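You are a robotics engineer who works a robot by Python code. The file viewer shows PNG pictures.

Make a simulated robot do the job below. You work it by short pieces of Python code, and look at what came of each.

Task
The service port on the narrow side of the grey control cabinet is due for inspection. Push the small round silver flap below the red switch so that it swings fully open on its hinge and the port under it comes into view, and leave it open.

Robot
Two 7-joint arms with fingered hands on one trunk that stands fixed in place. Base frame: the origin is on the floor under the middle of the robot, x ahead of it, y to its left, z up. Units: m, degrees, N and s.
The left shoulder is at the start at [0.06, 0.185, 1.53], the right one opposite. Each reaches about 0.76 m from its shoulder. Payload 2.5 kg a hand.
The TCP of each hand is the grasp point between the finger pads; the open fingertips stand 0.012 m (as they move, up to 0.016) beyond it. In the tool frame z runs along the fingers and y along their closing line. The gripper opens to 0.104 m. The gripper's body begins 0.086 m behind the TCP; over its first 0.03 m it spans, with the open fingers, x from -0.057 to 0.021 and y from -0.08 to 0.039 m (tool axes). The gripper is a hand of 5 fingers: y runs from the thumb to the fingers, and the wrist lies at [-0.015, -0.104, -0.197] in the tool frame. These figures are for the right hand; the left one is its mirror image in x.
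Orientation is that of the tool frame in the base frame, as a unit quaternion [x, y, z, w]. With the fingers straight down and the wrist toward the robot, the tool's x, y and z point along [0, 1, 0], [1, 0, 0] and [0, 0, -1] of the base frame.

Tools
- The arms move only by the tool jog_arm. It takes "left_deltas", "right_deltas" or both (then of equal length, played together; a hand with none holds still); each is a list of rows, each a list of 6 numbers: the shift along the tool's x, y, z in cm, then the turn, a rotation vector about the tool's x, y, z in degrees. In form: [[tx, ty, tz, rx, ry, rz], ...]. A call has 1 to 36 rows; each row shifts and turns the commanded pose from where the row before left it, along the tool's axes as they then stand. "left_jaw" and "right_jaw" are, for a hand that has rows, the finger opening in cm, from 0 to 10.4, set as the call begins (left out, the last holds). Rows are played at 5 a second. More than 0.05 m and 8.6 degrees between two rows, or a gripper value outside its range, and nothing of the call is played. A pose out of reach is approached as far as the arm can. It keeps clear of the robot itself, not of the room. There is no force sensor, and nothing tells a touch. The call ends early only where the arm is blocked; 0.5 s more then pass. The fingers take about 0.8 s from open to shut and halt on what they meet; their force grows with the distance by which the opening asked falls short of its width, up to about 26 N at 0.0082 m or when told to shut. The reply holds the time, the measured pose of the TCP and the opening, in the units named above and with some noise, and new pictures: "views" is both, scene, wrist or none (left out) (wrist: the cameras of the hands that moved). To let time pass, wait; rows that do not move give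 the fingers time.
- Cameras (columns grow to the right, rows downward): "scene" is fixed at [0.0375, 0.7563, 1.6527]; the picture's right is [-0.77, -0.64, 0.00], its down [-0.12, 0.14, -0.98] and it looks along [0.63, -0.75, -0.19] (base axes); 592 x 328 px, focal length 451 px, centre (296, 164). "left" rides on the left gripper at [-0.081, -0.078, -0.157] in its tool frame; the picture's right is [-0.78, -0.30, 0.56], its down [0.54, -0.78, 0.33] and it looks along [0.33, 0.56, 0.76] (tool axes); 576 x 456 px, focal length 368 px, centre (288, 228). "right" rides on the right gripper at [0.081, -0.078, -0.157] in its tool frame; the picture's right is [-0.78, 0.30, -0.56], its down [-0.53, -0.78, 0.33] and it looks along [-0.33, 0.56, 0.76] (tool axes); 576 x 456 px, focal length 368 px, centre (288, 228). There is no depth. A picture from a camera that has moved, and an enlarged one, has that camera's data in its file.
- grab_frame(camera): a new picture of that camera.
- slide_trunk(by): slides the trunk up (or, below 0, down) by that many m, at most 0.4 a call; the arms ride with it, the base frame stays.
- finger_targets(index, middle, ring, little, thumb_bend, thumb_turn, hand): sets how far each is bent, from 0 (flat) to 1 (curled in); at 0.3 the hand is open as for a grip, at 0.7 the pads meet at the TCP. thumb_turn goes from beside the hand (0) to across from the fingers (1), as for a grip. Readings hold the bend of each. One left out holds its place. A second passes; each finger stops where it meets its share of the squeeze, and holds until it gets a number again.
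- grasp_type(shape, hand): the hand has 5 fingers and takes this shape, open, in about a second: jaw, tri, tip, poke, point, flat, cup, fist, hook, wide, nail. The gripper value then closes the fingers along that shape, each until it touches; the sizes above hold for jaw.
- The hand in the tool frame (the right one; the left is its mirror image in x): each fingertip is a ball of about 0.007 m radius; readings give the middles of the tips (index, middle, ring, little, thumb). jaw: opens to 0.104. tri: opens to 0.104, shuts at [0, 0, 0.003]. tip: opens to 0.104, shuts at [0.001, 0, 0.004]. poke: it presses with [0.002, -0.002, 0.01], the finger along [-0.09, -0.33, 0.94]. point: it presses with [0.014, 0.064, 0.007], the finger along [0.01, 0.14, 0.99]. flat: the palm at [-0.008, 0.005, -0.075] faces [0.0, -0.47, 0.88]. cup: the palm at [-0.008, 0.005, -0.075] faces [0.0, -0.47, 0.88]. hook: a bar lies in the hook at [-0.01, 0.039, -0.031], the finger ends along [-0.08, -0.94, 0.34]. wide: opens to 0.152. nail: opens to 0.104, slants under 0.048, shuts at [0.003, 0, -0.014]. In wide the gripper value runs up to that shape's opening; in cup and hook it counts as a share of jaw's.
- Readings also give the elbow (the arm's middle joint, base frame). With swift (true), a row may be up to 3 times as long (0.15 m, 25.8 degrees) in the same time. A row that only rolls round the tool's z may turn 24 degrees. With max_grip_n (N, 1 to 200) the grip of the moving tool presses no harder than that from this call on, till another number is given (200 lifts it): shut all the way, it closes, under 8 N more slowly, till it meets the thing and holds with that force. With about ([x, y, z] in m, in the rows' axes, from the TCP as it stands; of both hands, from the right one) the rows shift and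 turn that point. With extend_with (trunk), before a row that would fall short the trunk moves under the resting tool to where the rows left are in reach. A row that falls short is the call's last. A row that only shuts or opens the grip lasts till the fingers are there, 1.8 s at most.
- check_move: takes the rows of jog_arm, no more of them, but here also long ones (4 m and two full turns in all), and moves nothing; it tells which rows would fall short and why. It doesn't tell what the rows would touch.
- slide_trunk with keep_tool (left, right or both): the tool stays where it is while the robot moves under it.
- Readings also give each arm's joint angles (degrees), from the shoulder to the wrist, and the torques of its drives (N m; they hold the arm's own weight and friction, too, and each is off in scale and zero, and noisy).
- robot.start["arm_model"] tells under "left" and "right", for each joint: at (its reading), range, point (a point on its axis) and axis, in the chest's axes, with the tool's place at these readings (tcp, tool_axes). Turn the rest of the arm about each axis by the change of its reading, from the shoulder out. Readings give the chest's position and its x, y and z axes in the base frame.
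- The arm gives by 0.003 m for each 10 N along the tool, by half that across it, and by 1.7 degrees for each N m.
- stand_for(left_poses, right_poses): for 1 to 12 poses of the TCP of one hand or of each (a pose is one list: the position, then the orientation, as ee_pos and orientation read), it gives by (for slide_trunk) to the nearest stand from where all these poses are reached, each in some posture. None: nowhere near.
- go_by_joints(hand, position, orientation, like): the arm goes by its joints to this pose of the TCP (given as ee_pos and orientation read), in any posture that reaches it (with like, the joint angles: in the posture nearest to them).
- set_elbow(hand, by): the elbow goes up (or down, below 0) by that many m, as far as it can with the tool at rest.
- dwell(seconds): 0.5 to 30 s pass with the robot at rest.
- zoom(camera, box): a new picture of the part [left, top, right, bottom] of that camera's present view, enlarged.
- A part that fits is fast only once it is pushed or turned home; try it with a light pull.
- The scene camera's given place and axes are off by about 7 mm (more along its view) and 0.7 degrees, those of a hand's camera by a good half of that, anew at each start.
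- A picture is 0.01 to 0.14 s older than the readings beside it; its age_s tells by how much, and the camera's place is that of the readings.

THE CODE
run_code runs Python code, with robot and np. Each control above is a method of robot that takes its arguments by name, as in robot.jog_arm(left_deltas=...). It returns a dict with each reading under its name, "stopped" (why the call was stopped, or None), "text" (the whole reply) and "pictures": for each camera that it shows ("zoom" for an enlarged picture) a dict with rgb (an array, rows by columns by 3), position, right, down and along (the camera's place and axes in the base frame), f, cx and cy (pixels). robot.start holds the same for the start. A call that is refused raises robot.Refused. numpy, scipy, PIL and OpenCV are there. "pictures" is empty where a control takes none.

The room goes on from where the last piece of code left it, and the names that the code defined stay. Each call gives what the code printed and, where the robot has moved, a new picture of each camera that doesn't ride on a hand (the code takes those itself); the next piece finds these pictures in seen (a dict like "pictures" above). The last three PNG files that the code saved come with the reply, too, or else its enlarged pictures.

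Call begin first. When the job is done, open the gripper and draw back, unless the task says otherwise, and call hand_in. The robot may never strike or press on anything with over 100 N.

Request:
begin()

```text
The code runs in /workdir/runs/start0.
time: 0.0
left_ee_pos: [0.3441, 0.2779, 1.6134]
left_orientation: [0.706, 0.708, -0.001, 0.0]
left_grip_width: 0.1034
left_shape: jaw
left_bend: [0.3, 0.3, 0.3, 0.3, 0.3, 0.97]
left_fingertips: [[-0.0066, 0.0577, 0.0034], [0.0106, 0.0587, 0.0038], [0.0281, 0.0605, 0.0003], [0.0423, 0.0567, -0.019], [0.0, -0.059, 0.0019]]
left_joint angles: [-6.0, 113.1, 57.2, 106.1, 109.4, -96.2, 35.2]
left_joint torques: [3.91, 5.45, 3.93, -2.3, -0.45, 0.7, -0.04]
left_elbow: [0.083, 0.4254, 1.6487]
right_ee_pos: [0.406, 0.0246, 1.6008]
right_orientation: [0.707, 0.707, 0.001, 0.0]
right_grip_width: 0.1035
right_shape: jaw
right_bend: [0.3, 0.3, 0.3, 0.3, 0.3, 0.97]
right_fingertips: [[0.0064, 0.0574, 0.0025], [-0.0103, 0.0594, 0.005], [-0.0279, 0.0587, -0.0004], [-0.0426, 0.0568, -0.0194], [0.0005, -0.0598, 0.0021]]
right_joint angles: [129.0, 13.8, -78.3, 88.0, -88.5, 102.2, -105.5]
right_joint torques: [12.2, 2.88, 6.27, -2.44, -0.39, -0.15, -0.03]
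right_elbow: [0.2635, -0.2272, 1.6994]
trunk travel left (down, up): [-0.925, 0.015]
chest position: [0.0004, 0.0005, 1.529]
chest axes: [[1.0, 0.0, 0.0], [0.0, 1.0, 0.0], [0.0, 0.0, 1.0]]
at 0 s; pictures: scene
```

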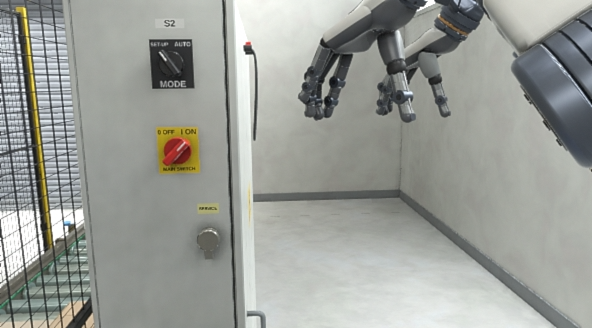

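```python
from PIL import Image
import json
print(robot.start.keys())
print(json.dumps(robot.start["arm_model"], default=lambda o: np.asarray(o).tolist()))
z=robot.zoom(camera="scene", box=[170,195,250,275])
print(z["text"])
p=z["pictures"]["zoom"]; print({k:v for k,v in p.items() if k!='rgb'})
Image.fromarray(p["rgb"]).save("z.png")
for c in ["left","right"]:
    r=robot.grab_frame(camera=c)
    p=r["pictures"][c]; print({k:v for k,v in p.items() if k!='rgb'})
    Image.fromarray(p["rgb"]).save(c+".png")
```

```text
dict_keys(['stopped', 'text', 'time', 'left_ee_pos', 'left_orientation', 'left_grip_width', 'left_shape', 'left_bend', 'left_fingertips', 'left_joint angles', 'left_joint torques', 'left_elbow', 'right_ee_pos', 'right_orientation', 'right_grip_width', 'right_shape', 'right_bend', 'right_fingertips', 'right_joint angles', 'right_joint torques', 'right_elbow', 'trunk travel left (down, up)', 'chest position', 'chest axes', 'pictures', 'arm_model'])
{"left": {"at": [-6.04, 113.12, 57.23, 106.06, 109.36, -96.22, 35.21], "range": [[-66.0, 170.0], [-23.0, 147.0], [-147.0, 147.0], [2.0, 144.0], [-164.0, 164.0], [-115.0, 115.0], [-172.0, 172.0]], "point": [[0.06, 0.1262, 0.0], [0.06, 0.185, 0.0], [0.0633, 0.2595, 0.0316], [0.0835, 0.4267, 0.1197], [0.1363, 0.395, 0.179], [0.2396, 0.2939, 0.2809], [0.2727, 0.2939, 0.237]], "axis": [[0.0, -1.0, 0.0], [0.9944, 0.0, -0.1052], [-0.0413, -0.9197, -0.3904], [0.7838, 0.2125, -0.5836], [-0.5841, 0.5717, -0.5762], [-0.4591, -0.8181, -0.3463], [-0.6022, 0.0, 0.7984]], "slides": [false, false, false, false, false, false, false], "tcp": [0.3441, 0.2789, 0.0837], "tool_axes": [[-0.0015, 1.0, -0.0011], [1.0, 0.0015, 0.0004], [0.0004, -0.0011, -1.0]]}, "right": {"at": [128.96, 13.82, -78.31, 87.96, -88.49, 102.21, -105.49], "range":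 [[-66.0, 170.0], [-23.0, 147.0], [-147.0, 147.0], [2.0, 144.0], [-164.0, 164.0], [-115.0, 115.0], [-172.0, 172.0]], "point": [[0.06, -0.1262, 0.0], [0.06, -0.185, 0.0], [0.1211, -0.2043, 0.0495], [0.2649, -0.2305, 0.171], [0.2867, -0.1576, 0.2101], [0.3011, 0.0089, 0.2678], [0.3342, 0.0089, 0.2238]], "axis": [[0.0, -1.0, 0.0], [0.6288, 0.0, -0.7776], [0.755, -0.2388, 0.6106], [-0.6534, -0.1968, 0.731], [0.0813, 0.9418, 0.3262], [-0.7696, 0.2673, -0.5799], [0.6019, 0.0001, -0.7986]], "slides": [false, false, false, false, false, false, false], "tcp": [0.4055, 0.024, 0.0705], "tool_axes": [[0.0001, 1.0, 0.0002], [1.0, -0.0001, 0.0001], [0.0001, 0.0002, -1.0]]}}
4.10 times; it has an f, cx and cy of its own
{'position': array([0.0375, 0.7563, 1.6527]), 'right': array([-0.7682, -0.6402,  0.    ]), 'down': array([-0.1197,  0.1436, -0.9824]), 'along': array([ 0.629 , -0.7546, -0.1869]), 'f': 1847.4, 'cx': 648.6, 'cy': -127.1, 'age_s': 0.041}
{'position': array([0.2644, 0.1988, 1.7706]), 'right': array([-0.2948, -0.778 , -0.5548]), 'down': array([-0.7777,  0.5327, -0.3337]), 'along': array([ 0.5552,  0.3332, -0.7621]), 'f': 367.9, 'cx': 288.0, 'cy': 228.0, 'age_s': 0.04}
{'position': array([0.3271, 0.1044, 1.7593]), 'right': array([ 0.2958, -0.7755,  0.5579]), 'down': array([-0.776 , -0.5356, -0.333 ]), 'along': array([ 0.557 , -0.3344, -0.7601]), 'f': 367.9, 'cx': 288.0, 'cy': 228.0, 'age_s': 0.029}
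at 0 s; pictures: z.png, left.png, right.png
```

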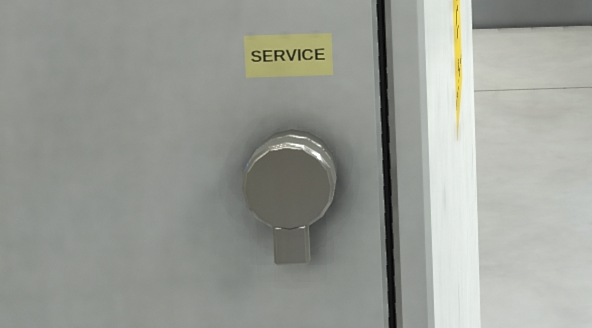

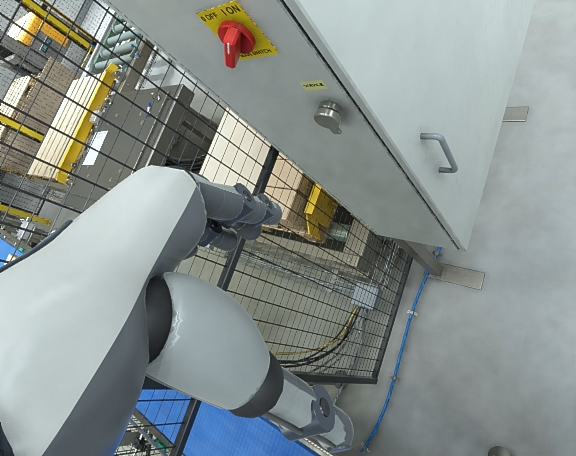

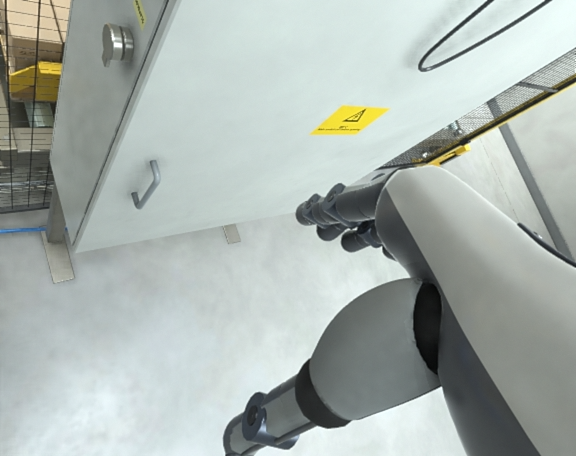

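```python
Z={}
for c,box in [("scene",[178,218,238,268]),("left",[293,75,363,145]),("right",[85,5,155,75])]:
    z=robot.zoom(camera=c, box=box)
    p=z["pictures"]["zoom"]; print(c,p["rgb"].shape,{k:v for k,v in p.items() if k!='rgb'})
    Z[c]=p
    Image.fromarray(p["rgb"]).save("z_"+c+".png")
```

```text
scene (328, 592, 3) {'position': array([0.0375, 0.7563, 1.6527]), 'right': array([-0.7682, -0.6402,  0.    ]), 'down': array([-0.1197,  0.1436, -0.9824]), 'along': array([ 0.629 , -0.7546, -0.1869]), 'f': 2955.8, 'cx': 873.3, 'cy': -354.2, 'age_s': 0.041}
left (456, 576, 3) {'position': array([0.2644, 0.1988, 1.7706]), 'right': array([-0.2948, -0.778 , -0.5548]), 'down': array([-0.7777,  0.5327, -0.3337]), 'along': array([ 0.5552,  0.3332, -0.7621]), 'f': 2396.4, 'cx': 27.4, 'cy': 996.7, 'age_s': 0.04}
right (456, 576, 3) {'position': array([0.3271, 0.1044, 1.7593]), 'right': array([ 0.2958, -0.7755,  0.5579]), 'down': array([-0.776 , -0.5356, -0.333 ]), 'along': array([ 0.557 , -0.3344, -0.7601]), 'f': 2396.4, 'cx': 1382.4, 'cy': 1452.7, 'age_s': 0.029}
at 0 s; pictures: z_scene.png, z_left.png, z_right.png
```

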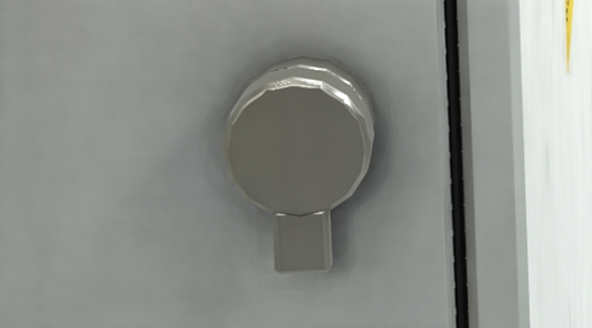

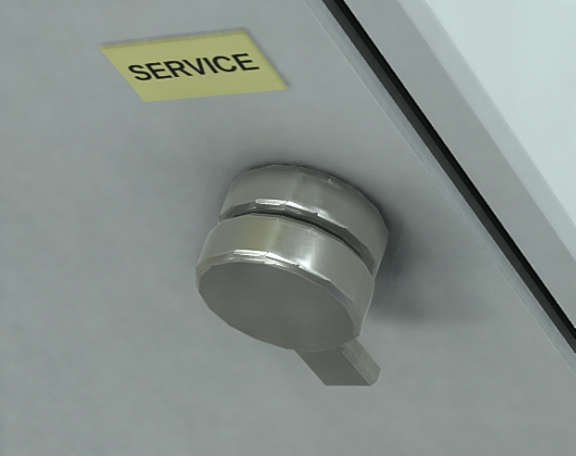

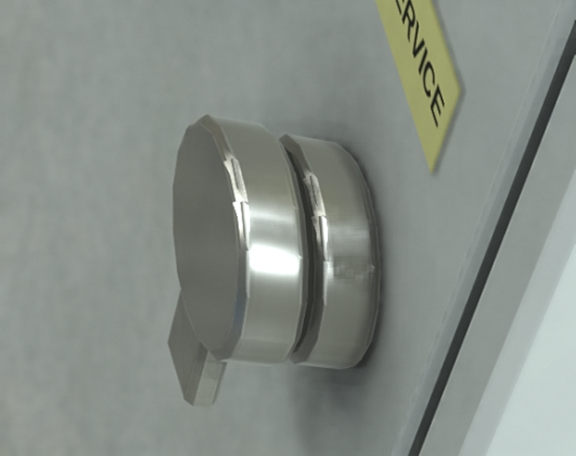

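```python
from scipy.spatial.transform import Rotation as Rot
np.set_printoptions(precision=4, suppress=True)
def ray(p,u,v):
    d=np.array(p["along"])+np.array(p["right"])*(u-p["cx"])/p["f"]+np.array(p["down"])*(v-p["cy"])/p["f"]
    return np.array(p["position"]), d/np.linalg.norm(d)
def tri(*rs):
    A=np.zeros((3,3));b=np.zeros(3)
    for o,d in rs:
        M=np.eye(3)-np.outer(d,d);A+=M;b+=M@o
    x=np.linalg.solve(A,b)
    return x,[round(float(np.linalg.norm(np.cross(x-o,d))),4) for o,d in rs]
def proj(p,X):
    d=np.array(X)-np.array(p["position"])
    z=d@np.array(p["along"])
    return np.array([p["cx"]+p["f"]*(d@np.array(p["right"]))/z,p["cy"]+p["f"]*(d@np.array(p["down"]))/z])
print("cap centre",tri(ray(Z["scene"],295,150),ray(Z["left"],277,306),ray(Z["right"],207,240)))
print("tab bl",tri(ray(Z["scene"],277,271),ray(Z["left"],326,385),ray(Z["right"],168,343)))
print("tab br",tri(ray(Z["scene"],327,270),ray(Z["left"],367,385),ray(Z["right"],190,403)))
S=robot.start["pictures"]["scene"]
L=robot.grab_frame(camera="left")["pictures"]["left"]
z=robot.zoom(camera="left", box=[180,0,340,110]); ZL=z["pictures"]["zoom"]; Image.fromarray(ZL["rgb"]).save("a.png")
z=robot.zoom(camera="scene", box=[110,110,290,270]); ZS=z["pictures"]["zoom"]; Image.fromarray(ZS["rgb"]).save("b.png")
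```

```text
cap centre (array([0.6868, 0.2492, 1.36  ]), [0.0112, 0.0056, 0.0086])
tab bl (array([0.6921, 0.2535, 1.3231]), [0.0113, 0.0056, 0.0085])
tab br (array([0.6827, 0.2438, 1.3231]), [0.0121, 0.0068, 0.0086])
at 0 s; pictures: a.png, b.png
```

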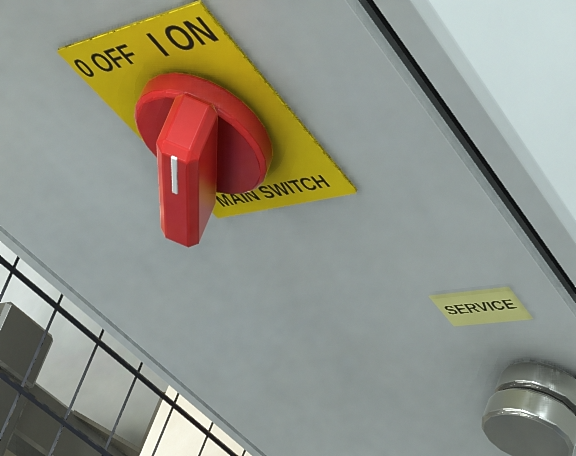

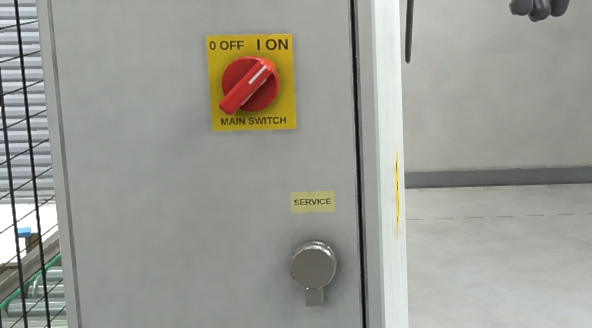

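```python
def hdir(p,a,b):
    n=np.cross(ray(p,*a)[1],ray(p,*b)[1]); d=np.cross(n,[0,0,1]); d/=np.linalg.norm(d)
    if d[0]>0:d=-d
    return d, np.degrees(np.arctan2(-d[1],-d[0]))
print(hdir(ZL,(58,49),(203,0)),hdir(ZL,(217,217),(357,191)),hdir(ZL,(431,295),(511,287)))
print(hdir(Z["left"],(100,45),(246,29)),hdir(Z["left"],(146,101),(289,89)))
for nm,a,b in [("TL",(207,34),(58,49)),("BL",(212,131),(217,217)),("BR",(297,128),(357,191)),("sTL",(291,193),(431,295)),("sBR",(335,212),(534,319))]:
    print(nm,tri(ray(ZS,*a),ray(ZL,*b)))
print("sBR",tri(ray(Z["left"],289,89),ray(Z["right"],432,174)), "sTR",tri(ray(Z["left"],246,29),ray(Z["right"],463,88)))
print("cap centre",tri(ray(Z["left"],277,306),ray(Z["right"],207,240)))
print("tab bl",tri(ray(Z["left"],326,385),ray(Z["right"],168,343)))
print("tab br",tri(ray(Z["left"],367,385),ray(Z["right"],190,403)))
```

```text
(array([-0.6965, -0.7176,  0.    ]), np.float64(45.85675215616899)) (array([-0.6956, -0.7184,  0.    ]), np.float64(45.921169769496764)) (array([-0.7056, -0.7086,  0.    ]), np.float64(45.12257822151468))
(array([-0.6993, -0.7148,  0.    ]), np.float64(45.628317591914325)) (array([-0.7031, -0.7111,  0.    ]), np.float64(45.3274325915516))
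TL (array([0.7522, 0.2954, 1.5718]), [0.0053, 0.0053])
BL (array([0.7544, 0.296 , 1.4852]), [0.0067, 0.0067])
BR (array([0.7014, 0.243 , 1.4864]), [0.0068, 0.0068])
sTL (array([0.7097, 0.2472, 1.4249]), [0.0072, 0.0072])
sBR (array([0.6819, 0.2198, 1.4057]), [0.0075, 0.0075])
sBR (array([0.7277, 0.2257, 1.3791]), [0.0024, 0.0024]) sTR (array([0.7267, 0.2252, 1.4018]), [0.0027, 0.0027])
cap centre (array([0.7208, 0.2594, 1.3326]), [0.0024, 0.0024])
tab bl (array([0.726 , 0.2639, 1.2935]), [0.0023, 0.0023])
tab br (array([0.7225, 0.2552, 1.2866]), [0.0016, 0.0016])
at 0 s; pictures: none, as the robot has not moved
```

```python
last=robot.start
def upd(r):
    global last
    last=r
    return r
def pose(h,r=None):
    r=r or last
    return np.array(r[h+"_ee_pos"]), Rot.from_quat(r[h+"_orientation"])
CMD={h:pose(h) for h in ["left","right"]}
def rows_between(p0,R0,p1,R1,step=0.03,astep=6.0):
    rv=(R0.inv()*R1).as_rotvec()
    n=int(max(1,np.ceil(np.linalg.norm(p1-p0)/step),np.ceil(np.degrees(np.linalg.norm(rv))/astep)))
    rows=[];R=R0
    for i in range(n):
        rows.append(list(R.inv().apply((p1-p0)/n)*100)+list(np.degrees(rv/n)))
        R=R*Rot.from_rotvec(rv/n)
    return [[float(x) for x in r_] for r_ in rows]
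def move(h,p1,R1,step=0.03,astep=6.0,views=None,frm=None,**kw):
    p0,R0=frm or CMD[h]
    p1=np.array(p1,float)
    rows=rows_between(p0,R0,p1,R1,step,astep)
    for i in range(0,len(rows),36):
        a={h+"_deltas":rows[i:i+36]}; a.update(kw)
        if views: a["views"]=views
        r=upd(robot.jog_arm(**a))
        if r["stopped"]:
            print("STOPPED",r["stopped"]); CMD[h]=pose(h); return r
    CMD[h]=(p1,R1)
    p,R=pose(h)
    print(h,"err mm",np.round((p-p1)*1000,1),"deg",np.round(np.degrees((R*R1.inv()).as_rotvec()),2),"q",r[h+"_joint angles"],"elbow",r[h+"_elbow"])
    return r
def chk(h,p1,R1):
    rows=rows_between(*CMD[h],np.array(p1),R1,0.04,8)
    return robot.check_move(**{h+"_deltas":rows})["text"]
R_down=Rot.from_matrix(np.array([[0,1,0],[1,0,0],[0,0,-1]]).T)
def ori(yaw,pitch,roll=0):
    # pitch: elevation of the wrist->TCP line; roll about this line
    f=np.array([0,0.467,0.884]); f/=np.linalg.norm(f)
    return Rot.from_euler('z',yaw,degrees=True)*Rot.from_euler('y',-(62.15+pitch),degrees=True)*R_down*Rot.from_rotvec(np.radians(roll)*f)
C=np.array([0.69,0.25,1.355]); ang=np.radians(45.7)
er=np.array([-np.cos(ang),-np.sin(ang),0]); en=np.array([-np.sin(ang),np.cos(ang),0]); ez=np.array([0,0,1.])
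def PF(X): d=np.array(X)-C; return np.array([d@er,d@ez,d@en])
def W(r,u,n): return C+r*er+u*ez+n*en
Rv=ori(-35,-10); pv=W(-0.02,0.0,0.14)
print(pv,Rv.as_matrix()); print(chk("left",pv,Rv))
```

```text
[0.6038 0.3621 1.355 ] [[ 0.5736  0.5026  0.6468]
 [ 0.8192 -0.3519 -0.4529]
 [-0.      0.7896 -0.6136]]
left hand would fall short: row 8, 9, 10 (row 8: joint 1, 5 at its end (1 is at the shoulder); short by 0.019 m and 3.0 degrees; another posture of the arm reaches the last pose; with extend_with the robot looks for a place from which the rows are in reach)
left fingertips at the last pose, as now bent (base frame): [[0.632, 0.336, 1.4], [0.643, 0.349, 1.4], [0.65, 0.365, 1.403], [0.645, 0.387, 1.412], [0.576, 0.383, 1.308]]
at 0 s; pictures: scene
```

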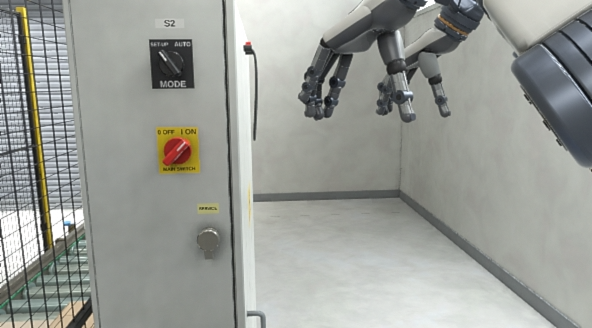

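```python
from scipy.optimize import least_squares
AM=robot.start["arm_model"]
def fk(h,q,chest=None,allp=False):
    m=AM[h]; chest=np.array(last["chest position"]) if chest is None else np.array(chest)
    R=np.eye(3);t=np.zeros(3);pts=[]
    for i in range(7):
        a=np.array(m["axis"][i]);a=a/np.linalg.norm(a);p=np.array(m["point"][i])
        pts.append(R@p+t+chest)
        Ri=Rot.from_rotvec(a*np.radians(q[i]-m["at"][i])).as_matrix()
        t=t+R@(p-Ri@p);R=R@Ri
    P=R@np.array(m["tcp"])+t+chest
    Rt=Rot.from_matrix(R@np.array(m["tool_axes"]).T)
    return (P,Rt,pts) if allp else (P,Rt)
def ik(h,p,R,q0,chest=None,w=0.002):
    rg=np.array(AM[h]["range"]);mid=rg.mean(1);half=(rg[:,1]-rg[:,0])/2
    def f(q):
        P,Rt=fk(h,q,chest)
        return np.r_[(P-p)*10,(Rt*R.inv()).as_rotvec()*2,w*10*((q-mid)/half)**3]
    s=least_squares(f,np.clip(q0,rg[:,0]+1,rg[:,1]-1),bounds=(rg[:,0],rg[:,1]))
    e=f(s.x)
    return s.x,np.linalg.norm(e[:3])/10,np.degrees(np.linalg.norm(e[3:6])/2)
def iks(h,p,R,chest=None,n=12):
    rg=np.array(AM[h]["range"]);rs=np.random.RandomState(0);out=[]
    for k in range(n):
        q,e,a=ik(h,p,R,rs.uniform(rg[:,0],rg[:,1]),chest)
        if e<0.002 and a<1 and not any(np.abs(q-o).max()<10 for o in out): out.append(q)
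    return out
print(fk("left",last["left_joint angles"])[0],last["left_ee_pos"])
for zc in [1.529,1.40]:
  for roll in [0,45,90,-45]:
    print(zc,roll)
    for q in iks("left",pv,ori(-35,-10,roll),[0,0,zc],8):
        print("  ",np.round(q),np.round(fk("left",q,[0,0,zc],True)[2][3],2))
```

```text
[0.3444 0.2792 1.6126] [0.3441, 0.2779, 1.6134]
1.529 0
   [  81.   59. -115.   44. -142.  -57. -120.] [0.21 0.41 1.5 ]
   [ 54.  57. -54.  44. -10.  53.  78.] [0.2  0.4  1.44]
   [ 44.  33.  21.  44.  94. -73. -83.] [0.23 0.34 1.38]
1.529 45
   [ 52.  58. -49.  48. -19.  57.  39.] [0.19 0.41 1.44]
   [  83.   61. -113.   48. -152.  -59. -160.] [0.21 0.41 1.5 ]
   [  42.   35.   16.   48.   97.  -76. -124.] [0.22 0.35 1.38]
1.529 90
   [ 50.  61. -50.  55. -24.  56.  -0.] [0.18 0.41 1.45]
   [  92.   18.  128.   55.  -45. -102.  149.] [0.31 0.28 1.53]
   [  38.   37.   13.   55.   96.  -78. -164.] [0.21 0.35 1.37]
1.529 -45
   [ 62.  60. -76.  45.  10.  46. 113.] [0.2  0.41 1.46]
   [ 88.  24. 135.  45. 144.  87. 103.] [0.3  0.31 1.51]
   [ 42.  32.  24.  45.  89. -67. -38.] [0.22 0.33 1.38]
   [  80.   59. -115.   45. -139.  -50.  -78.] [0.21 0.41 1.49]
1.4 0
   [ 110.   65. -126.   55. -155.  -49. -103.] [0.19 0.42 1.43]
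   [ 75.  66. -66.  55. -17.  48.  97.] [0.18 0.42 1.37]
   [112.  21. 130.  55. 130.  93.  67.] [0.29 0.3  1.48]
   [ 53.  41.  10.  55.  95. -71. -61.] [0.23 0.37 1.29]
   [ -55.  128.   11.   55. -117.  -60. -116.] [0.21 0.39 1.48]
1.4 45
   [ 69.  65. -53.  57. -29.  55.  60.] [0.18 0.42 1.36]
   [ 112.   65. -126.   57. -162.  -53. -142.] [0.18 0.42 1.44]
   [  53.   44.    6.   57.  100.  -75. -104.] [0.23 0.37 1.3 ]
   [ -53.  126.   14.   57. -128.  -62. -156.] [0.2  0.4  1.48]
1.4 90
   [ 68.  67. -53.  62. -34.  57.  21.] [0.18 0.43 1.37]
   [116.  18. 130.  62. -64. -99. 155.] [0.29 0.28 1.5 ]
   [  50.   46.    3.   62.   99.  -78. -145.] [0.22 0.38 1.3 ]
1.4 -45
   [ 88.  69. -91.  58.  -1.  39. 134.] [0.18 0.43 1.4 ]
   [ 50.  41.  11.  58.  90. -66. -15.] [0.23 0.37 1.29]
   [ -55.  128.    9.   58. -114.  -53.  -75.] [0.21 0.4  1.48]
at 0 s; pictures: none, as the robot has not moved
```

```python
p1=np.array([0.46,0.42,1.40]);R1=ori(-30,-10)
q,e,a=ik("left",p1,R1,[54,57,-54,44,-10,53,78]);print(q,e,a)
r=upd(robot.grasp_type(shape="point",hand="left"));print(r["left_bend"],r["left_fingertips"])
r=upd(robot.go_by_joints(hand="left",position=list(p1),orientation=list(R1.as_quat()),like=list(q)))
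print(r["text"]);CMD["left"]=(p1,R1)
print(fk("left",r["left_joint angles"])[0])
def snap(c,name=None):
    p=robot.grab_frame(camera=c)["pictures"][c]; Image.fromarray(p["rgb"]).save((name or c)+".png"); return p
def zoomat(c,X,half=40,name=None,p=None):
    p=p or robot.grab_frame(camera=c)["pictures"][c]
    u,v=proj(p,X);H,Wd=p["rgb"].shape[:2];hw=half*Wd/H
    u=np.clip(u,hw,Wd-hw);v=np.clip(v,half,H-half)
    z=robot.zoom(camera=c,box=[int(round(x)) for x in [u-hw,v-half,u+hw,v+half]])["pictures"]["zoom"]
    Image.fromarray(z["rgb"]).save((name or "z_"+c)+".png"); return z
L1=snap("left");ZL1=zoomat("left",C,45)
```

```text
[ 25.2015  98.4167 -54.9157  81.526   35.4558  52.5913  55.1365] 8.769418610212151e-07 0.00010362217363592616
[0.29, 0.98, 0.98, 0.96, 1.0, 0.59] [[-0.0129, 0.0607, 0.001], [0.0089, -0.0085, -0.0558], [0.0259, -0.0101, -0.0604], [0.0376, -0.0106, -0.0612], [-0.0186, 0.0337, -0.0266]]
time: 5.8
left_ee_pos: [0.4619, 0.4191, 1.3992]
left_orientation: [0.78, 0.445, 0.217, 0.383]
left_grip_width: 0.0961
left_shape: point
left_bend: [0.29, 1.0, 1.0, 1.0, 0.99, 0.87]
left_fingertips: [[-0.0137, 0.0622, -0.0004], [0.0098, -0.0067, -0.0569], [0.0252, -0.0101, -0.0628], [0.0366, -0.0105, -0.0666], [-0.0168, 0.031, -0.0272]]
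left_joint angles: [-67.6, 84.1, 46.8, 78.4, 19.1, 50.5, 63.5]
left_joint torques: [4.76, 2.8, 6.0, 0.37, 0.92, 0.69, 0.02]
left_elbow: [0.0505, 0.4547, 1.5284]
right_ee_pos: [0.4061, 0.0248, 1.601]
right_orientation: [0.707, 0.707, 0.001, 0.0]
right_grip_width: 0.1035
right_shape: jaw
right_bend: [0.3, 0.3, 0.3, 0.3, 0.3, 0.97]
right_fingertips: [[0.0064, 0.0574, 0.0025], [-0.0103, 0.0594, 0.005], [-0.0279, 0.0587, -0.0004], [-0.0426, 0.0568, -0.0194], [0.0005, -0.0598, 0.0021]]
right_joint angles: [125.8, 14.5, -77.2, 91.6, -90.9, 102.6, -103.1]
right_joint torques: [13.18, 2.17, 7.02, -2.81, -0.36, 0.01, -0.07]
right_elbow: [0.2736, -0.2331, 1.7082]
trunk travel left (down, up): [-0.942, -0.003]
chest position: [0.0007, -0.0004, 1.5468]
chest axes: [[1.0, 0.0001, 0.0], [-0.0001, 1.0, -0.0001], [0.0, 0.0001, 1.0]]
[0.4619 0.4203 1.3981]
at 6 s; pictures: scene, left.png, z_left.png
```

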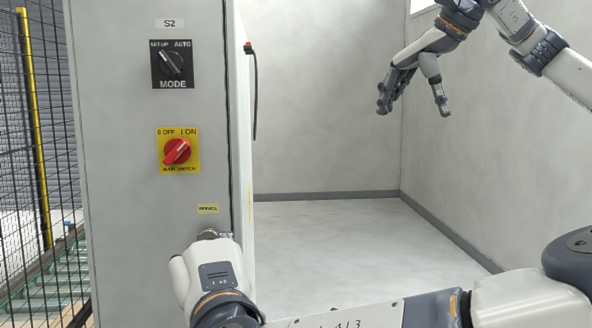

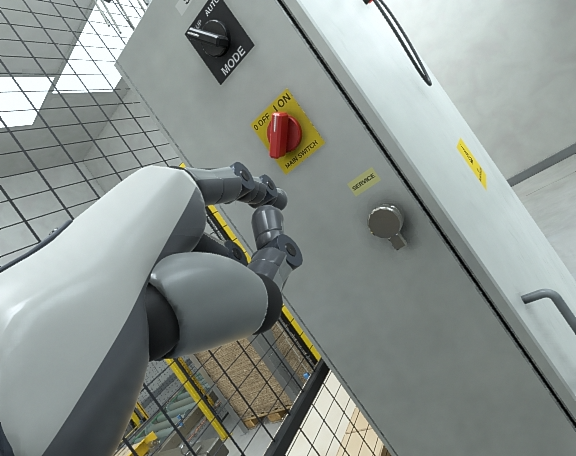

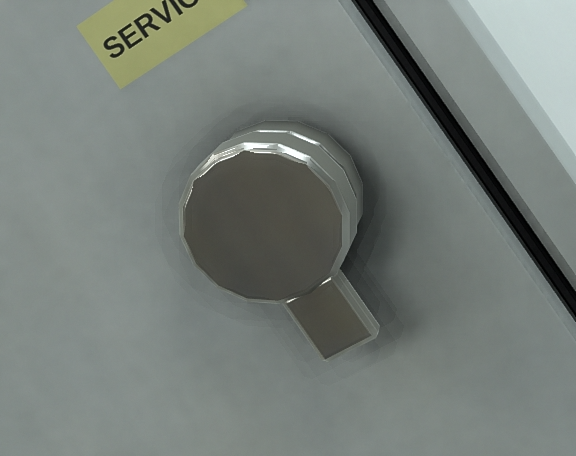

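```python
Rr=ori(42,-15)
camR=np.array([0.081,-0.078,-0.157])
pr=W(0.39,0.0,0.02)-Rr.apply(camR)
print(pr,PF(pr))
for q in iks("right",pr,Rr,None,10): print(np.round(q),np.round(fk("right",q,None,True)[2][3],2))
print(chk("right",pr,Rr))
```

```text
[0.5825 0.0372 1.3054] [ 0.2274 -0.0496 -0.0717]
[  43.   27.  -58.   84. -154.    8. -157.] [ 0.24 -0.29  1.37]
[ 42.  26. -57.  84.  29.  -8.  19.] [ 0.24 -0.29  1.37]
every row is in reach
right fingertips at the last pose, as now bent (base frame): [[0.609, 0.068, 1.345], [0.621, 0.057, 1.345], [0.63, 0.042, 1.348], [0.629, 0.021, 1.36], [0.553, 0.01, 1.26]]
at 6 s; pictures: scene
```

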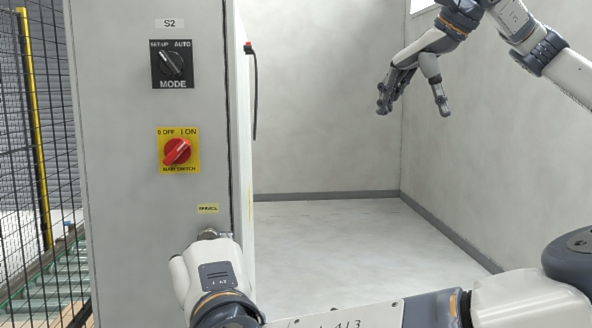

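```python
CMD["right"]=pose("right")
pr=W(0.41,0.0,0.02)-Rr.apply(camR)
r=move("right",pr,Rr)
R2=snap("right");ZR2=zoomat("right",C,45)
```

```text
right err mm [-2.  -0.7 -0.9] deg [0.04 0.02 0.15] q [42.6, 32.0, -59.0, 90.4, -163.3, 8.3, -145.2] elbow [0.2319, -0.3122, 1.3707]
at 9 s; pictures: scene, right.png, z_right.png
```

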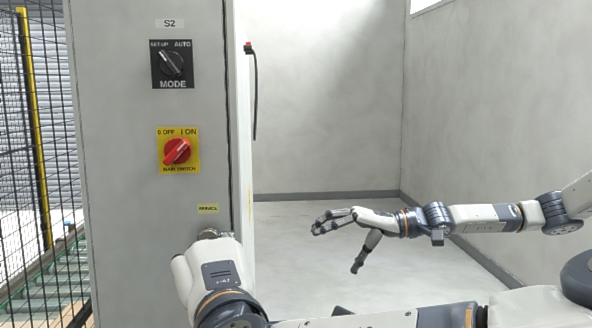

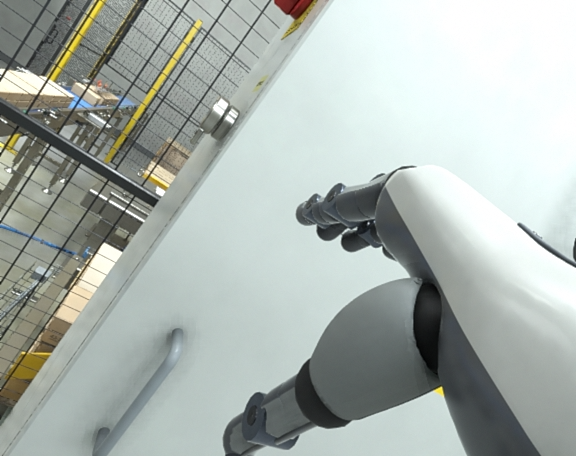

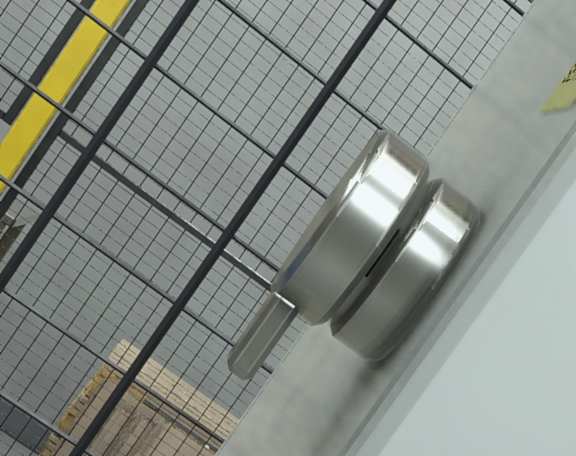

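```python
import cv2
print("cap",tri(ray(ZL1,263,225),ray(ZR2,322,213)),tri(ray(ZL1,263,225),ray(ZR2,322,213),ray(Z["left"],277,306),ray(Z["right"],207,240)))
print("tab br",tri(ray(ZL1,372,333),ray(ZR2,230,366)),tri(ray(ZL1,372,333),ray(ZR2,230,366),ray(Z["left"],367,385),ray(Z["right"],190,403)))
def ortho(p,O,ax,ay,half=0.06,px=600,name=None,marks=(),grid=0.01):
    # picture projected on the plane through O spanned by ax (right), ay (up)
    s=np.linspace(-half,half,px);X,Y=np.meshgrid(s,-s)
    P=O+X[...,None]*ax+Y[...,None]*ay-np.array(p["position"])
    z=P@np.array(p["along"]);u=p["cx"]+p["f"]*(P@np.array(p["right"]))/z;v=p["cy"]+p["f"]*(P@np.array(p["down"]))/z
    im=cv2.remap(np.ascontiguousarray(p["rgb"]),(u-0.5).astype('f4'),(v-0.5).astype('f4'),cv2.INTER_CUBIC)
    ov=im.copy();k=int(half/grid)
    for i in range(-k,k+1):
        c=int(round((i*grid+half)/(2*half)*(px-1)));col=(255,0,0) if i==0 else (0,200,255)
        cv2.line(ov,(c,0),(c,px),col,1);cv2.line(ov,(0,c),(px,c),col,1)
    im=cv2.addWeighted(ov,0.35,im,0.65,0)
    for i in range(-k,k+1):
        c=int(round((i*grid+half)/(2*half)*(px-1)))
        cv2.putText(im,str(int(round(i*grid*1000))),(c-8,12),0,0.35,(255,255,0),1);cv2.putText(im,str(int(round(-i*grid*1000))),(1,c+4),0,0.35,(255,255,0),1)
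    o=np.array(p["position"]);nn=np.cross(ax,ay)
    for M,rad in marks:
        d=np.array(M)-o;t=((O-o)@nn)/(d@nn);Q=o+t*d-O
        cv2.circle(im,(int(round((Q@ax+half)/(2*half)*(px-1))),int(round((half-Q@ay)/(2*half)*(px-1)))),max(1,int(rad*t/(2*half)*px)),(0,255,0),1)
    if name: Image.fromarray(im).save(name+".png")
    return im
C=tri(ray(ZL1,263,225),ray(ZR2,322,213))[0]
ortho(ZR2,C,-en,ez,name="side");ortho(ZL1,C,er,ez,name="front");
```

```text
cap (array([0.6975, 0.252 , 1.3597]), [0.002, 0.002]) (array([0.6961, 0.2525, 1.359 ]), [0.0012, 0.0031, 0.005, 0.0031])
tab br (array([0.6942, 0.2462, 1.3228]), [0.0018, 0.0018]) (array([0.6925, 0.2469, 1.322 ]), [0.0007, 0.0033, 0.0055, 0.003])
at 9 s; pictures: side.png, front.png
```

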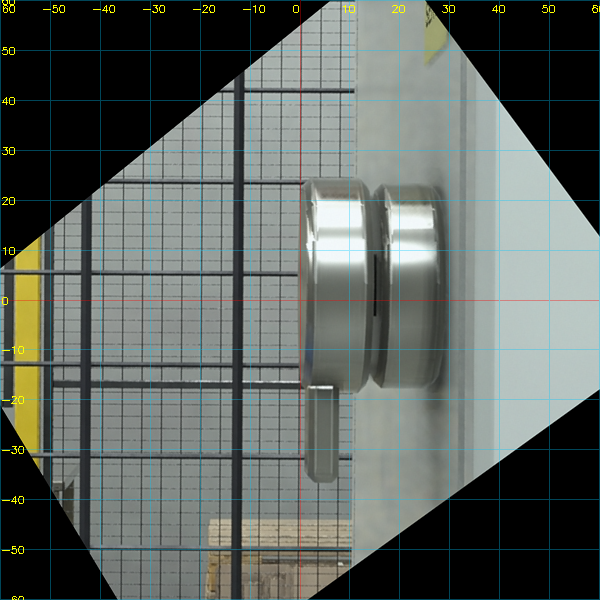

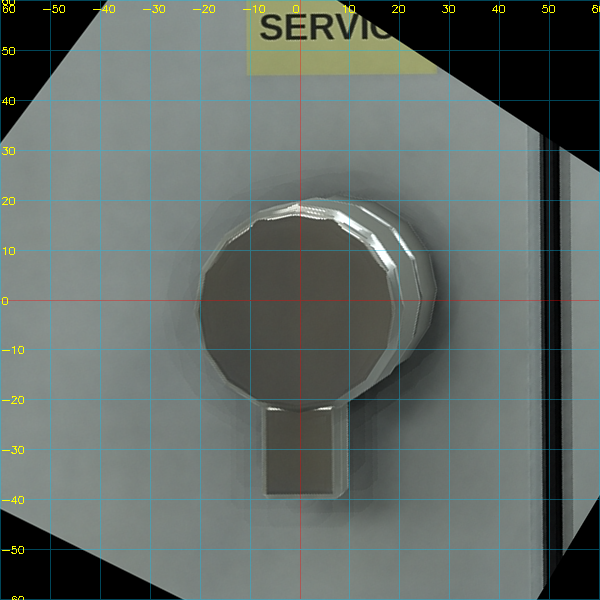

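```python
C=np.array([0.6965,0.2523,1.3595])
r=move("right",[0.42,-0.17,1.36],ori(40,-15))
r=upd(robot.finger_targets(hand="left",index=0.05))
print(r["left_bend"],r["left_fingertips"])
R3=snap("right");L3=snap("left")
```

```text
right err mm [-1.4 -0.5 -0.9] deg [-0.09 -0.15 -0.18] q [-36.5, 78.6, 13.0, 127.7, -145.1, -8.4, -148.2] elbow [0.047, -0.4496, 1.4793]
[0.06, 1.0, 1.0, 1.0, 0.99, 0.87] [[-0.0104, 0.0907, -0.0198], [0.0098, -0.0067, -0.0569], [0.0252, -0.0101, -0.0628], [0.0366, -0.0105, -0.0666], [-0.0168, 0.031, -0.0272]]
at 13 s; pictures: scene, right.png, left.png
```

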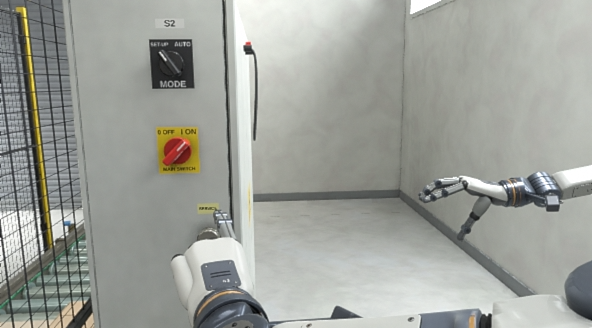

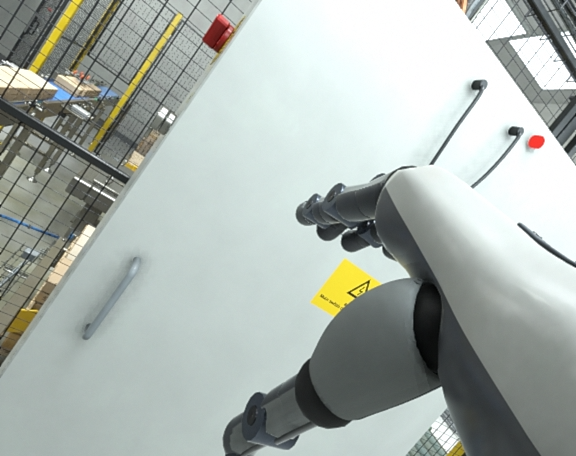

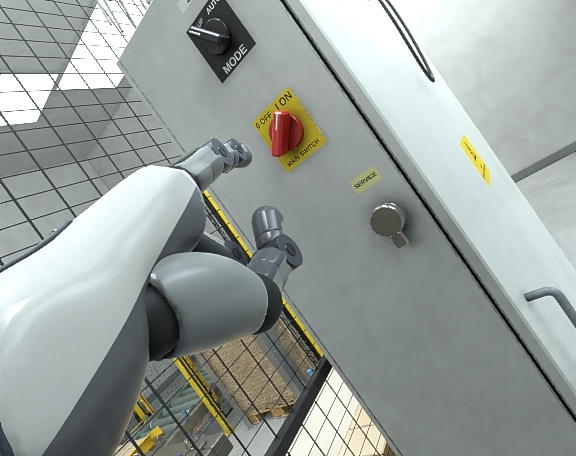

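```python
TIP=np.array([-0.0104,0.0907,-0.0198])
Rw=ori(13,-5)
def tcp_for(X,R): return np.array(X)-R.apply(TIP)
def tip(r=None):
    r=r or last;p,R=pose("left",r);return p+R.apply(r["left_fingertips"][0])
ps=tcp_for(W(0.08,-0.03,0.12),Rw);print(ps)
for X in [W(0.08,-0.03,0.12),W(0,-0.033,-0.017),W(0,0.02,0.04),W(0,0.07,-0.0)]:
    print(PF(X))
    for q in iks("left",tcp_for(X,Rw),Rw,None,10): print("  ",np.round(q),np.round(fk("left",q,None,True)[2][3],2))
print(chk("left",ps,Rw))
```

```text
[0.5207 0.2817 1.2426]
[ 0.08 -0.03  0.12]
   [ -7.  -0.  13. 101. -43.  -0.  44.] [0.05 0.19 1.26]
   [ -7.  30. -14. 101. -77. -31. 104.] [0.05 0.32 1.3 ]
[ 0.    -0.033 -0.017]
   [ 29.  15. -23.  59.  89.  27. -64.] [0.2  0.25 1.31]
   [ 33.  23. -40.  59. -77. -36. 118.] [0.21 0.28 1.33]
[-0.    0.02  0.04]
   [ 18.  24. -15.  84. -59. -24.  84.] [0.16 0.29 1.3 ]
[0.   0.07 0.  ]
   [ 29.  26. -25.  84. -46. -34.  76.] [0.2  0.3  1.33]
every row is in reach
left fingertips at the last pose, as now bent (base frame): [[0.556, 0.279, 1.329], [0.468, 0.28, 1.268], [0.458, 0.293, 1.268], [0.452, 0.304, 1.271], [0.519, 0.264, 1.283]]
at 13 s; pictures: scene
```

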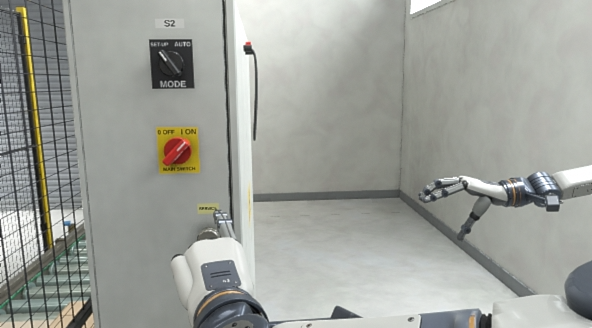

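```python
Rw=ori(10,-15)
ps=tcp_for(W(0.06,-0.03,0.12),Rw)
print(chk("left",ps,Rw))
r=move("left",ps,Rw)
print(PF(tip()), r["chest position"])
L4=snap("left");R4=snap("right")
```

```text
every row is in reach
left fingertips at the last pose, as now bent (base frame): [[0.569, 0.293, 1.329], [0.473, 0.297, 1.283], [0.464, 0.311, 1.285], [0.459, 0.322, 1.288], [0.525, 0.279, 1.291]]
left err mm [-1.1 -0.5 -0.6] deg [ 0.32 -0.05  0.23] q [-7.1, 14.3, 7.5, 108.1, -8.0, -19.7, 22.6] elbow [0.0456, 0.2526, 1.2721]
[ 0.0613 -0.0306  0.1203] [0.0008, -0.0, 1.532]
at 14 s; pictures: scene, left.png, right.png
```

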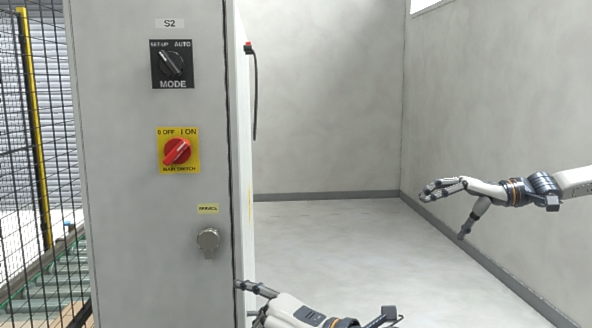

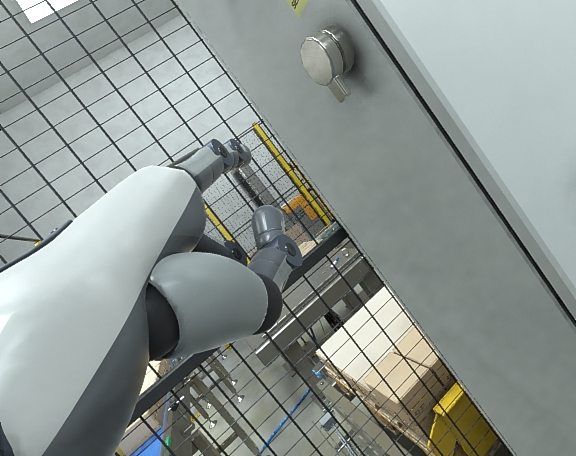

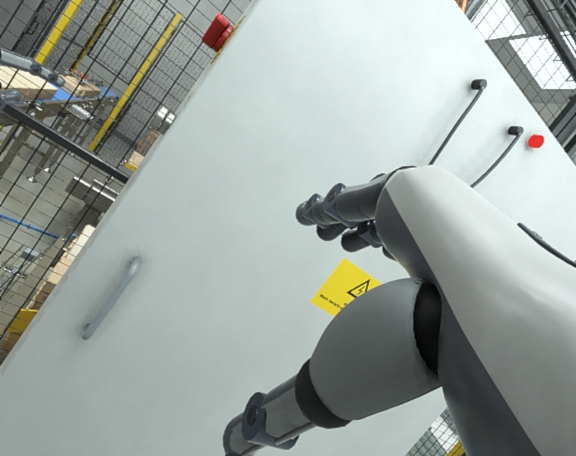

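```python
Rr=ori(48,-20);pr=W(0.44,0.05,0.01)-Rr.apply(camR)
print(chk("right",pr,Rr))
r=move("right",pr,Rr)
r=move("left",tcp_for(W(0.035,-0.033,0.025),Rw),Rw,step=0.02)
def look(half=0.06,ctr=(0,0,0),extra=True):
    global VS,VR,VL
    T=tip();O=W(*ctr);print("tip",np.round(PF(T)*1000,1),"bend",last["left_bend"],"torques",last["left_joint torques"])
    pS=robot.grab_frame(camera="scene")["pictures"]["scene"]
    VS=zoomat("scene",O,int(half*451/0.85*1.05),name="t",p=pS)
    VR=zoomat("right",O,int(half*368/0.42*1.45),name="t")
    VL=zoomat("left",(O+T)/2,70,name="t")
    a=ortho(VS,O,er,ez,half,marks=[(T,0.007)]);b=ortho(VR,O,-en,ez,half,marks=[(T,0.007)])
    im=VL["rgb"].copy();cv2.circle(im,tuple(int(x) for x in proj(VL,T)),4,(0,255,0),1);cv2.circle(im,tuple(int(x) for x in proj(VL,C)),4,(255,0,0),1)
    import os;os.remove("t.png")
    Image.fromarray(np.hstack([a,b])).save("ortho.png");Image.fromarray(im).save("zl.png")
look()
```

```text
every row is in reach
right fingertips at the last pose, as now bent (base frame): [[0.576, 0.048, 1.381], [0.59, 0.037, 1.381], [0.601, 0.024, 1.384], [0.602, 0.003, 1.397], [0.522, -0.021, 1.304]]
right err mm [ 0.3 -1.7 -0.5] deg [-0.16  0.19 -0.02] q [60.5, 41.7, -72.7, 97.5, -134.8, 11.6, -156.5] elbow [0.2489, -0.3494, 1.4327]
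left err mm [-0.7  1.7 -2.3] deg [0.3  0.09 0.04] q [11.3, 4.0, 3.9, 89.9, -16.7, -18.3, 19.3] elbow [0.1318, 0.2064, 1.2694]
tip [ 34.4 -35.4  26.4] bend [0.06, 1.0, 1.0, 1.0, 0.99, 0.87] torques [7.57, 1.5, 0.6, 5.7, -0.03, 1.26, 0.05]
at 18 s; pictures: scene, ortho.png, zl.png
```

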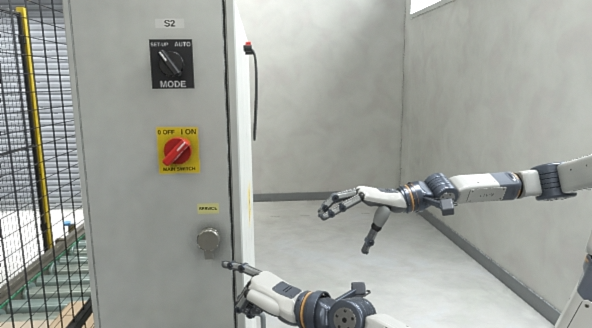

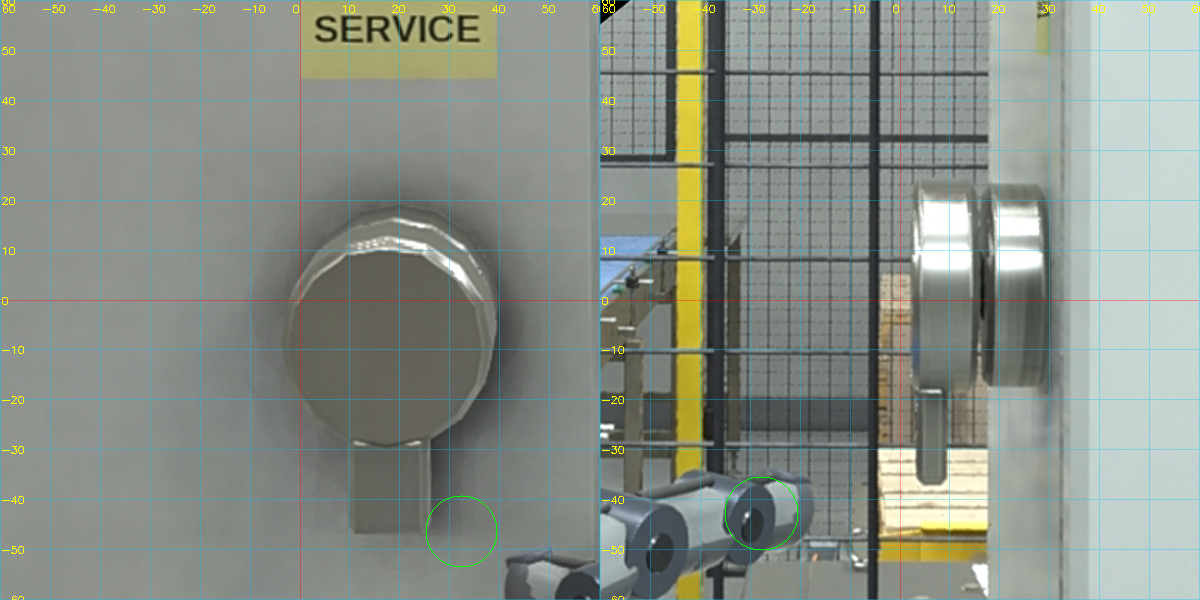

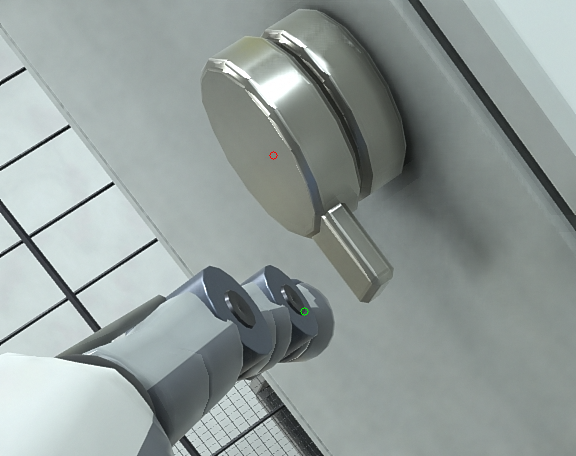

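```python
r=move("left",tcp_for(W(0.024,-0.032,-0.014),Rw),Rw,step=0.008)
look()
```

```text
left err mm [ 0.6  1.1 -0.6] deg [0.3  0.09 0.04] q [19.3, -0.9, 5.3, 80.1, -21.4, -15.9, 18.4] elbow [0.1674, 0.1828, 1.2826]
tip [ 23.  -32.7 -14. ] bend [0.06, 1.0, 1.0, 1.0, 0.99, 0.87] torques [8.59, 0.38, -0.26, 6.3, -0.01, 1.08, -0.03]
at 20 s; pictures: scene, ortho.png, zl.png
```

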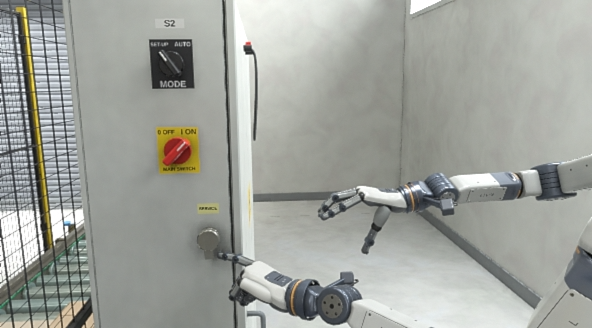

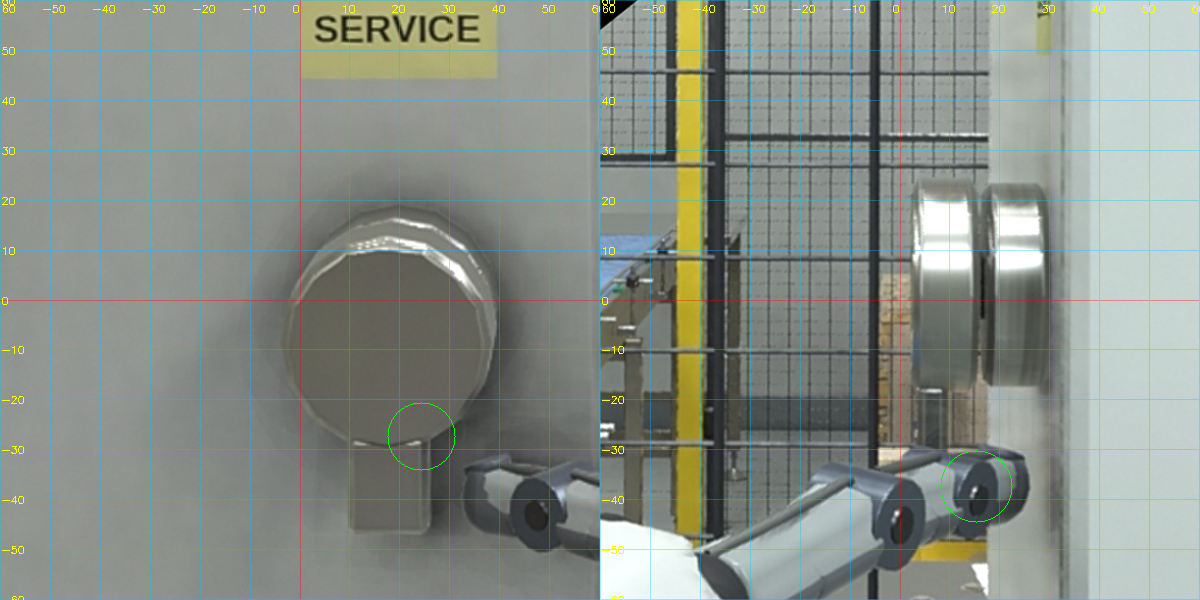

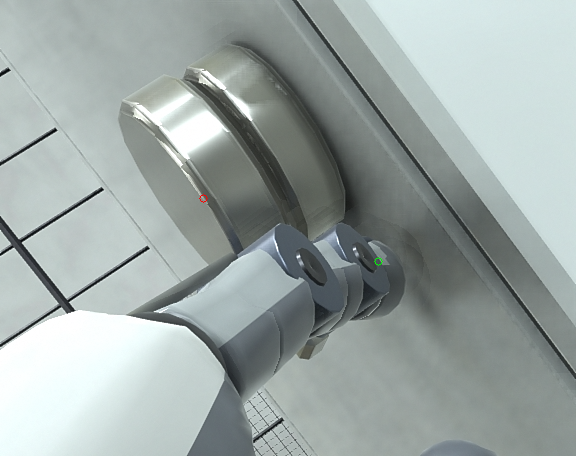

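```python
r=move("left",tcp_for(W(0.018,-0.031,-0.0165),Rw),Rw,step=0.004)
r=move("left",tcp_for(W(0.004,-0.031,-0.0165),Rw),Rw,step=0.003)
look()
```

```text
left err mm [0.6 1.8 0.5] deg [0.12 0.04 0.06] q [20.7, -0.4, 5.3, 78.4, -21.1, -15.5, 18.5] elbow [0.1731, 0.1844, 1.2878]
left err mm [ 0.3 -1.  -1.6] deg [0.3  0.09 0.04] q [22.8, 1.0, 5.4, 74.8, -20.3, -14.1, 18.8] elbow [0.1834, 0.1934, 1.2893]
tip [  3.6 -35.6 -19.7] bend [0.06, 1.0, 1.0, 1.0, 0.99, 0.87] torques [8.74, 1.32, 0.42, 5.93, -0.09, 1.01, 0.02]
at 22 s; pictures: scene, ortho.png, zl.png
```

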